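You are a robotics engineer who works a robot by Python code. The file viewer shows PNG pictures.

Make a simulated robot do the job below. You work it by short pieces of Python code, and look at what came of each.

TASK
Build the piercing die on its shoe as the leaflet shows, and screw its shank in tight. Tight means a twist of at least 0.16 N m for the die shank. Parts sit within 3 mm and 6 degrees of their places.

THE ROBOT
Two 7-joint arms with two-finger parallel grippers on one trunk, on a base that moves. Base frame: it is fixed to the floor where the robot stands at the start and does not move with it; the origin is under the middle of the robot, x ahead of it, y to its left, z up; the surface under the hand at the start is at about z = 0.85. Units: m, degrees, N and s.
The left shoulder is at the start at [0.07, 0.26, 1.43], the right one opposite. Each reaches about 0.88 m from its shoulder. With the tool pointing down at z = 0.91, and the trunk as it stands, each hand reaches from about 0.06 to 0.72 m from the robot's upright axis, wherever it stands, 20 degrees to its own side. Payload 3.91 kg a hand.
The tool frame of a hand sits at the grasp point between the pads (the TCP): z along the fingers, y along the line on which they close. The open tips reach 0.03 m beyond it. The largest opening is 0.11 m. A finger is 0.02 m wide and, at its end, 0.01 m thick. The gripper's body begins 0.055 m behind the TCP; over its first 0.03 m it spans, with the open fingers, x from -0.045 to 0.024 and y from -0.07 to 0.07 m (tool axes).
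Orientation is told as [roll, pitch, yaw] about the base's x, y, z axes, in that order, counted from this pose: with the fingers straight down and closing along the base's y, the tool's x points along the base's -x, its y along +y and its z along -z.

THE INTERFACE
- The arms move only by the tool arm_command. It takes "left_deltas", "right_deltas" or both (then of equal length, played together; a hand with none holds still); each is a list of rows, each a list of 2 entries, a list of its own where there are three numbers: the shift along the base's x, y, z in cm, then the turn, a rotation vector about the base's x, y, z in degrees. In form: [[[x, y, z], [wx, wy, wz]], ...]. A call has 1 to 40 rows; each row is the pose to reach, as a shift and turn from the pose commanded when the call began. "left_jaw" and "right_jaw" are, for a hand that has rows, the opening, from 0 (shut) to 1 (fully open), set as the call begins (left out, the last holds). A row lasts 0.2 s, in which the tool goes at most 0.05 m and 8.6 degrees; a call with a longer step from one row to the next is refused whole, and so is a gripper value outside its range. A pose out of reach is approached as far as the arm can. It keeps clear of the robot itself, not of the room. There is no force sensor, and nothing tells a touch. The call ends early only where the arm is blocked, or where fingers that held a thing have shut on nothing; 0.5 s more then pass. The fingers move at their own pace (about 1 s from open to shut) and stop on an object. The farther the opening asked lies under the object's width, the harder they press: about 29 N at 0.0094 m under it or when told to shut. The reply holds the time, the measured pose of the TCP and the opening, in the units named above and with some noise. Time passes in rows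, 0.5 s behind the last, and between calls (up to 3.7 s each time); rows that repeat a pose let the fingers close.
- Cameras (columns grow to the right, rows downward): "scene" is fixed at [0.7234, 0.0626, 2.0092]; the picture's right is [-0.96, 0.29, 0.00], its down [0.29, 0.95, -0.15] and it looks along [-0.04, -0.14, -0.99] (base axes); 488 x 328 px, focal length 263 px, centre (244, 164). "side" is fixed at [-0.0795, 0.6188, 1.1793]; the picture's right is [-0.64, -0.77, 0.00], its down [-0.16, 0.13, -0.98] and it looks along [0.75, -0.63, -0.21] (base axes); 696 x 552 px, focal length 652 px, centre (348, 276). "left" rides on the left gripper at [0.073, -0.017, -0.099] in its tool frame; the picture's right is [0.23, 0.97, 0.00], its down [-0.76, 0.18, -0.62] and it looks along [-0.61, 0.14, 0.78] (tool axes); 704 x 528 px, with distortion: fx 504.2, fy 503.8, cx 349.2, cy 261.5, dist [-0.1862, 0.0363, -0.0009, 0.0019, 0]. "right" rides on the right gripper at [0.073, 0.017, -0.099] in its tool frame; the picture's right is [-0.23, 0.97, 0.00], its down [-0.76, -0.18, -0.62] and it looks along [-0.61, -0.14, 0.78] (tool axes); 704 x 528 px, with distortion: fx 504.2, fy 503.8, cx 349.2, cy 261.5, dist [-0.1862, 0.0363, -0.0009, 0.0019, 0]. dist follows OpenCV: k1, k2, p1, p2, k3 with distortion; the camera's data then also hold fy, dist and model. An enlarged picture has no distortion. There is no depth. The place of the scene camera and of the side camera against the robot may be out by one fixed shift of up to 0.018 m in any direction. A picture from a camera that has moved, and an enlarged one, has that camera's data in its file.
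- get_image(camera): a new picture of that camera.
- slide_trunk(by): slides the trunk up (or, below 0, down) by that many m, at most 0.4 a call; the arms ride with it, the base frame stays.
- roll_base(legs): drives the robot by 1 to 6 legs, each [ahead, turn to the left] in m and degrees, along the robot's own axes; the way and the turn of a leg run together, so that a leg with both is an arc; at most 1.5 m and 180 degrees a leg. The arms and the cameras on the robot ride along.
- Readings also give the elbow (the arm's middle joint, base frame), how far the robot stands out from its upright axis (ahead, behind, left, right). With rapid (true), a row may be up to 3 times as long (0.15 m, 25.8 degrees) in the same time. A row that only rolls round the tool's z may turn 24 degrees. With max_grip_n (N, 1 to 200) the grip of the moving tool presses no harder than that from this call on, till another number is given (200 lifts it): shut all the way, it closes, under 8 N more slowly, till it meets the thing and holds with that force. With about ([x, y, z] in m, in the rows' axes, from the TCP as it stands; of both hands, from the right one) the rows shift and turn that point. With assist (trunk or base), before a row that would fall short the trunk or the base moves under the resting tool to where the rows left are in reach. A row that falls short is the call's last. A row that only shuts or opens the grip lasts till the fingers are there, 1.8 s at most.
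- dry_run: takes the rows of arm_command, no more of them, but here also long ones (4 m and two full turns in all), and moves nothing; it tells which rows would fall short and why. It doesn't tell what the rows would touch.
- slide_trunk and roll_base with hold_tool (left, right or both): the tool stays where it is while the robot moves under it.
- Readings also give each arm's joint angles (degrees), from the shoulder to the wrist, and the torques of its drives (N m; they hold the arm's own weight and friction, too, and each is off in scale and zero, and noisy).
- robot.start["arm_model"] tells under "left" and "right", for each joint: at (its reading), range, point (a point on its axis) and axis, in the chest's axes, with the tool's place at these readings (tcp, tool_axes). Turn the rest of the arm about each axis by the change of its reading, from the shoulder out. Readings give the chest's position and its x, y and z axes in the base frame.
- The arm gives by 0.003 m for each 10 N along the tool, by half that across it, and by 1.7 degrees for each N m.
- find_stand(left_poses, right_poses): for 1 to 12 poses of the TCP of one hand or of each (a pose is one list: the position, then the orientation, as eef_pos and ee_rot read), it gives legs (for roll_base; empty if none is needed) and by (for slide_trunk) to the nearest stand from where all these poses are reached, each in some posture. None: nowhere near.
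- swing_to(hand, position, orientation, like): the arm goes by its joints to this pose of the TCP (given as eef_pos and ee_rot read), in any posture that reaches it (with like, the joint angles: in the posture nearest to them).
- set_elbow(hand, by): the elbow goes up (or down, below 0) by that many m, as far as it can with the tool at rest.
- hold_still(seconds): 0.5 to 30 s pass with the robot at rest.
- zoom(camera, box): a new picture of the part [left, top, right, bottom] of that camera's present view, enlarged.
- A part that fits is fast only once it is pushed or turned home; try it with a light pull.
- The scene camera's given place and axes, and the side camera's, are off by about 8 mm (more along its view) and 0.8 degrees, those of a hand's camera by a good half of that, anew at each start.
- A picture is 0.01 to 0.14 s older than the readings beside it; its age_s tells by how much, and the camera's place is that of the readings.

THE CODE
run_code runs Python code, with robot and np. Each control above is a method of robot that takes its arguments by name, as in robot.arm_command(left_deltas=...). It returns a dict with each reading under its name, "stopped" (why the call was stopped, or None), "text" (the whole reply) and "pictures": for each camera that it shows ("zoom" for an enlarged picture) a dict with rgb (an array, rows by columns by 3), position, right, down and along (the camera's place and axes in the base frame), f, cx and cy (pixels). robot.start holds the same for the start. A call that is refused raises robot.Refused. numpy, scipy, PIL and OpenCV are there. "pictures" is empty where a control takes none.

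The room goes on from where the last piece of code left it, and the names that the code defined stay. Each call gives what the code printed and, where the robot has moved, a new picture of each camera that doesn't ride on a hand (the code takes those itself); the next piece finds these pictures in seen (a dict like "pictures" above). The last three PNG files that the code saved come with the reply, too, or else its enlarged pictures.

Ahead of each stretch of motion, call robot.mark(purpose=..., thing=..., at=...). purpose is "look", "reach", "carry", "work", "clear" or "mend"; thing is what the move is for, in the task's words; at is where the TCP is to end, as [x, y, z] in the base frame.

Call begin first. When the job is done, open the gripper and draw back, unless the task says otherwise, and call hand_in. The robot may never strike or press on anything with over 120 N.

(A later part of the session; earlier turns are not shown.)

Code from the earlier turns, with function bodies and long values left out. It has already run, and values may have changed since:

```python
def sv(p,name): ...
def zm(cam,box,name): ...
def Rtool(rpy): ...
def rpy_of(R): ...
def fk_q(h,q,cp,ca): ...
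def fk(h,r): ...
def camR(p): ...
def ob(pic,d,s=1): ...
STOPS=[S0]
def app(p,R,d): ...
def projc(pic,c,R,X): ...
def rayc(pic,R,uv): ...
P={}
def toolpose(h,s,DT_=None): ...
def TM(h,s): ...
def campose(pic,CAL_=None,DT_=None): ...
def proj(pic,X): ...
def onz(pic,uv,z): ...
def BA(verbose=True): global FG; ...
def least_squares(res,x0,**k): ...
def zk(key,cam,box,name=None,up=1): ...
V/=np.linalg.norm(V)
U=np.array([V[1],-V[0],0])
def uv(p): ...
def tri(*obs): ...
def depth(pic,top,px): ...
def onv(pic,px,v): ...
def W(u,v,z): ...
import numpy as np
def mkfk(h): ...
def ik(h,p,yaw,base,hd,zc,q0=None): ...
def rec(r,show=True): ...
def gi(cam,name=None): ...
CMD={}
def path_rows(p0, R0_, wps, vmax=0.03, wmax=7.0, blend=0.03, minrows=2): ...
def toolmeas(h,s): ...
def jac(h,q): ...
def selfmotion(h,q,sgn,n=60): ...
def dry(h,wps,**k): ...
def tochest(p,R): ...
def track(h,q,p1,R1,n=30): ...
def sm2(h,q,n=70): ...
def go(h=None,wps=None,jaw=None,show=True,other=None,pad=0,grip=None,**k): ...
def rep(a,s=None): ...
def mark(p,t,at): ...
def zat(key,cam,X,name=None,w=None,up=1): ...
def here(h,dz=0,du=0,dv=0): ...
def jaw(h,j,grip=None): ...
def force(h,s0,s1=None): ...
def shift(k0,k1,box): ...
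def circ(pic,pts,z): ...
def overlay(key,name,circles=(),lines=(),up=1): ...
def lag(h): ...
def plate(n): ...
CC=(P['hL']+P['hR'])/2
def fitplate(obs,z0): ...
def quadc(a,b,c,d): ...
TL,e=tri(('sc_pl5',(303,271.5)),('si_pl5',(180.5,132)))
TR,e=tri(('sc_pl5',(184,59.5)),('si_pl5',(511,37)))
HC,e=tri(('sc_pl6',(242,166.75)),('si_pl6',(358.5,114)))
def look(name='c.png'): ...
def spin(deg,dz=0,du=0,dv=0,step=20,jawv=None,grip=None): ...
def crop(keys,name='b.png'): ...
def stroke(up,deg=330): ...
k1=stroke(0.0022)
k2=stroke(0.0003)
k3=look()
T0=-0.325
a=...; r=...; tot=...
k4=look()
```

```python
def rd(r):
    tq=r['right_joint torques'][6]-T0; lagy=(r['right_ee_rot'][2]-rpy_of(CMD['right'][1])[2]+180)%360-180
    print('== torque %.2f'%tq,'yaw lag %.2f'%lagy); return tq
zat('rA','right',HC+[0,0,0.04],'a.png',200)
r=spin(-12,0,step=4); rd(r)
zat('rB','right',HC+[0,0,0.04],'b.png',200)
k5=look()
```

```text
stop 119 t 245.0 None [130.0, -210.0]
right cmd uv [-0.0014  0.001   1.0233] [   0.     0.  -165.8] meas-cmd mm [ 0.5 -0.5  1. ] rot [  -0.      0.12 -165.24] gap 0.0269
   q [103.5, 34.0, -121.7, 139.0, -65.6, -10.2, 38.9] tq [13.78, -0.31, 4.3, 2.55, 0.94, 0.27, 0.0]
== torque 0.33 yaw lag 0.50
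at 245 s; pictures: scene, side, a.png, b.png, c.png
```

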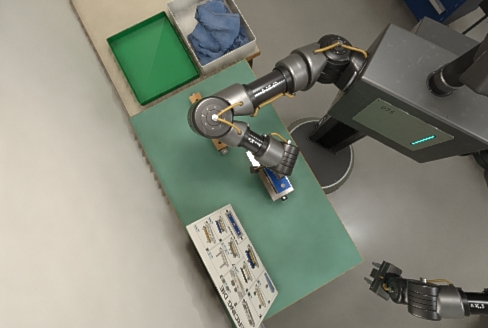

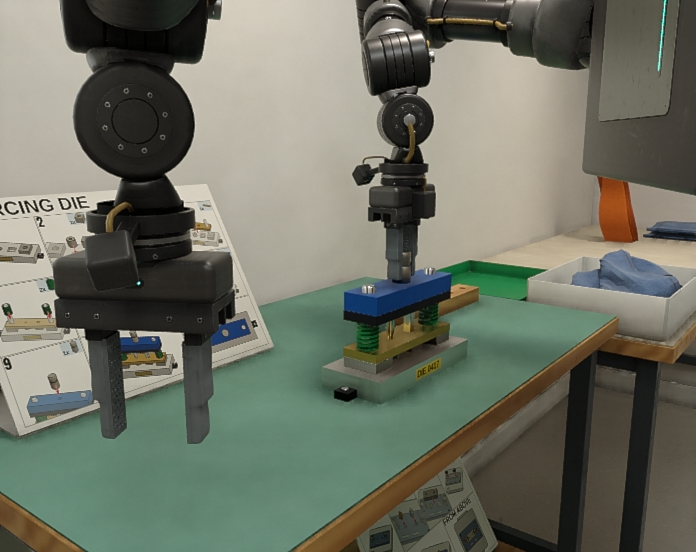

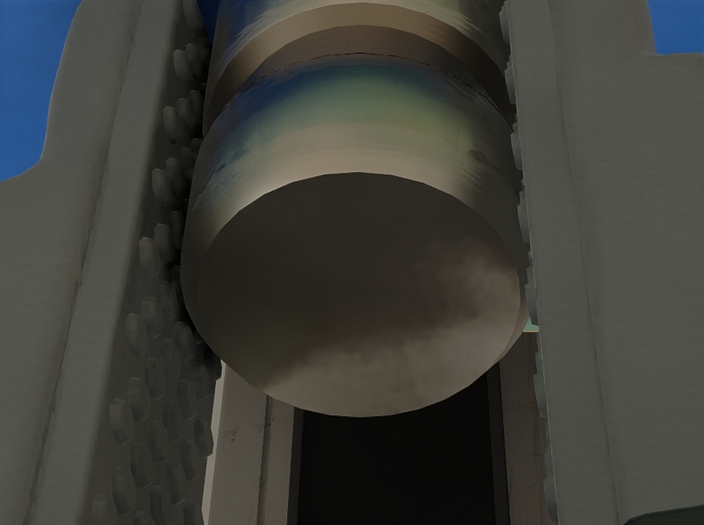

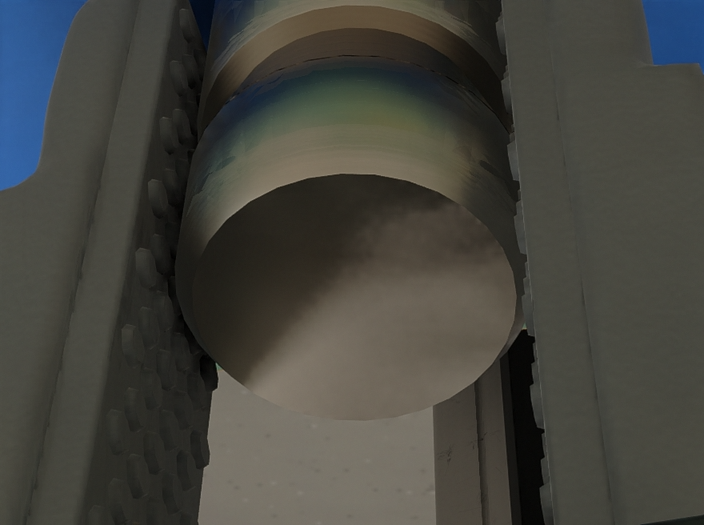

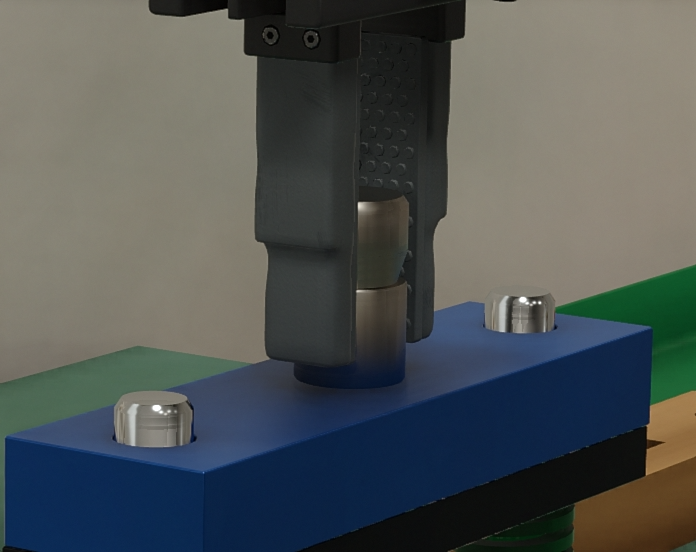

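```python
end=W(0.17,-0.15,1.09)
mark('clear','die shank',end)
jaw('right',0.5,grip=200)
go('right',[(here('right',0.035),None),(here('right',0.06,0.05),None)],show=False)
go('right',[(end,None)],jaw=1.0)
zat('sc_f','scene',[TL,TR],'a.png',up=2); zat('si_f','side',[TL+0.05*V+0.05*U,TR-0.05*V-0.05*U,HC+[0,0,.05],P['shLN_b']],'b.png'); k6=look('c.png')
```

```text
stop 120 t 245.7 None
right cmd uv [-0.0014  0.001   1.0233] [   0.     0.  -165.8] meas-cmd mm [-0.6  0.5  0.3] rot [  -0.01    0.14 -165.8 ] gap 0.0547
   q [103.3, 33.9, -121.7, 138.9, -65.6, -10.4, 39.6] tq [15.75, -0.56, 4.13, 1.69, -0.01, -0.01, -0.34]
stop 122 t 249.3 rows 8 stopped: None ["right joints allow a turn about the tool's z of"]
right cmd uv [ 0.17 -0.15  1.09] [   0.     0.  -165.8] meas-cmd mm [-0.5 -0.2 -0.7] rot [  -0.05    0.09 -165.61] gap 0.1097
   q [120.5, 65.3, -127.4, 115.7, -76.4, 7.0, -13.1] tq [12.76, -7.12, 5.64, 0.05, 0.14, -0.01, -0.39]
at 249 s; pictures: scene, side, a.png, b.png, c.png
```

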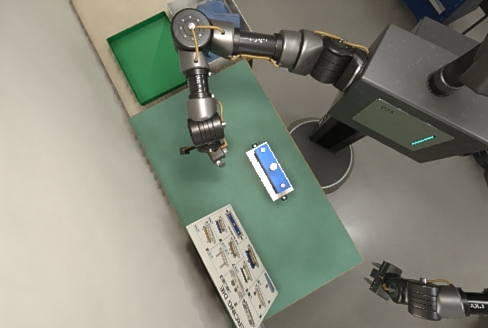

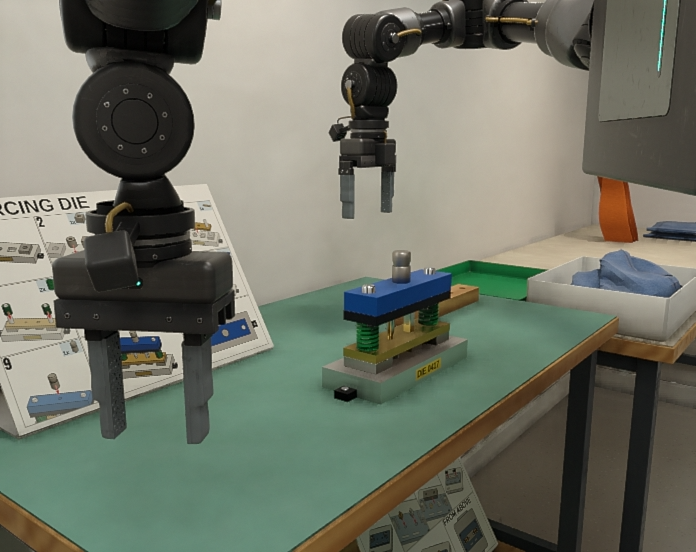

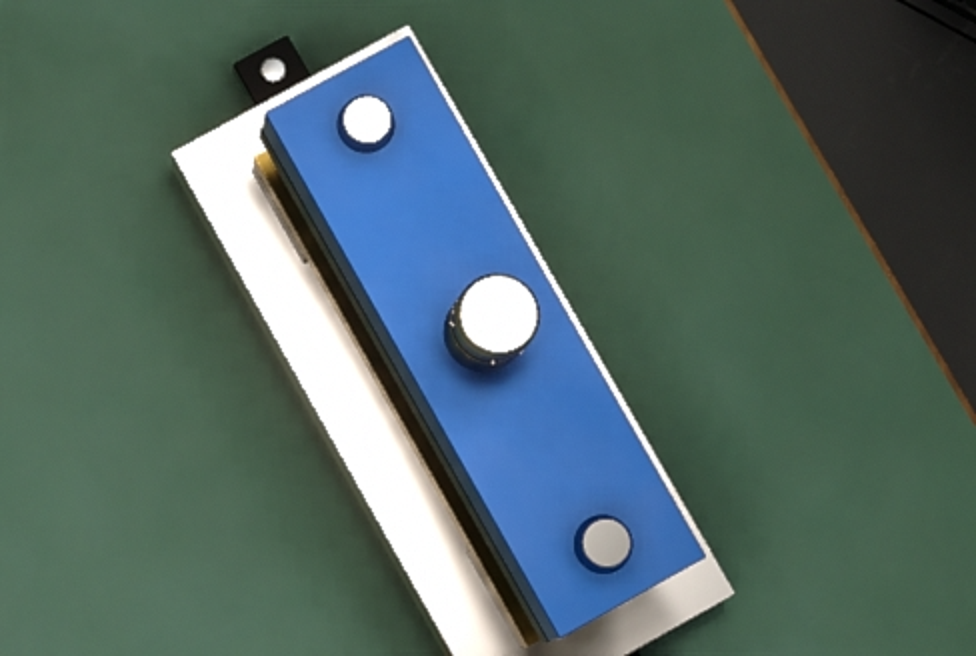

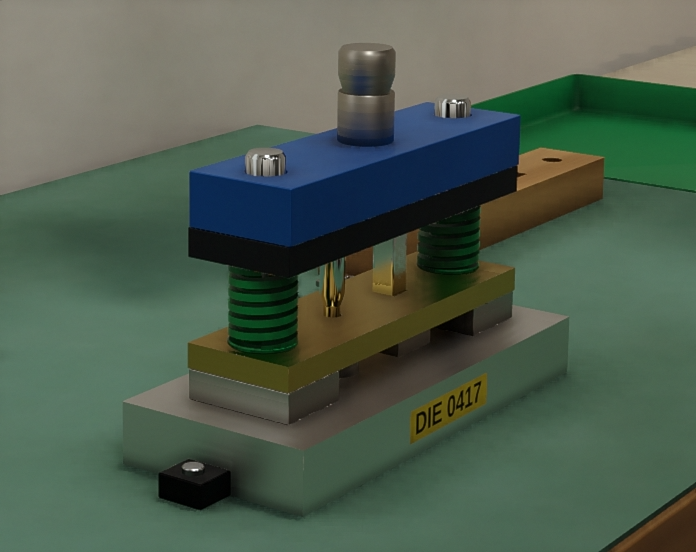

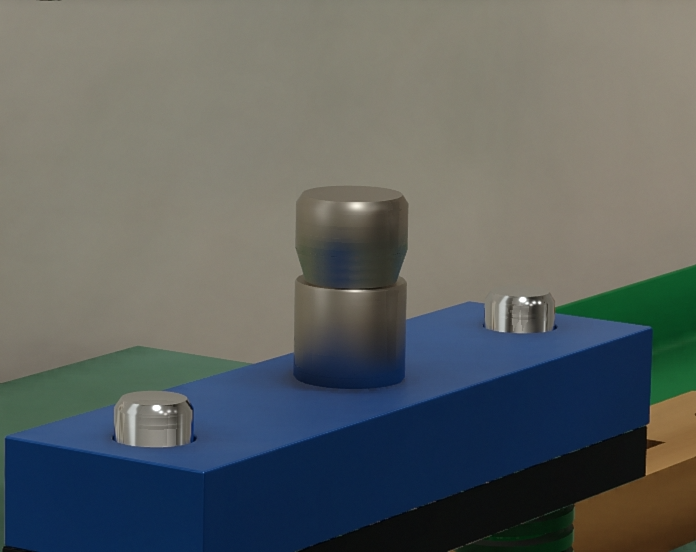

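```python
x=fitplate({'si_f':dict(LF=(190,172),LN=(293,189),RN=(521,115),RF=(434,101)),'sc_f':dict(LF=(557,637),LN=(706,556),RF=(268,112),RN=(409,36))},0.986)
print('shank top',uv(tri(('sc_f',(249.5,157)),(k6,(352,193)))[0]),'shoe centre',uv(CC))
```

```text
center [-0.0012  0.0004  0.9858] rot uvz deg [-0.08  0.08 -0.34] res 6.0
L [-0.0007  0.0804  0.9857] R [-0.0017 -0.0796  0.9859]
shank top [-0.0008  0.0008  1.0315] shoe centre [-0.0002  0.0004  0.894 ]
at 249 s; pictures: none, as the robot has not moved
```

Request:
hand_in()

```text
Handed in.
```

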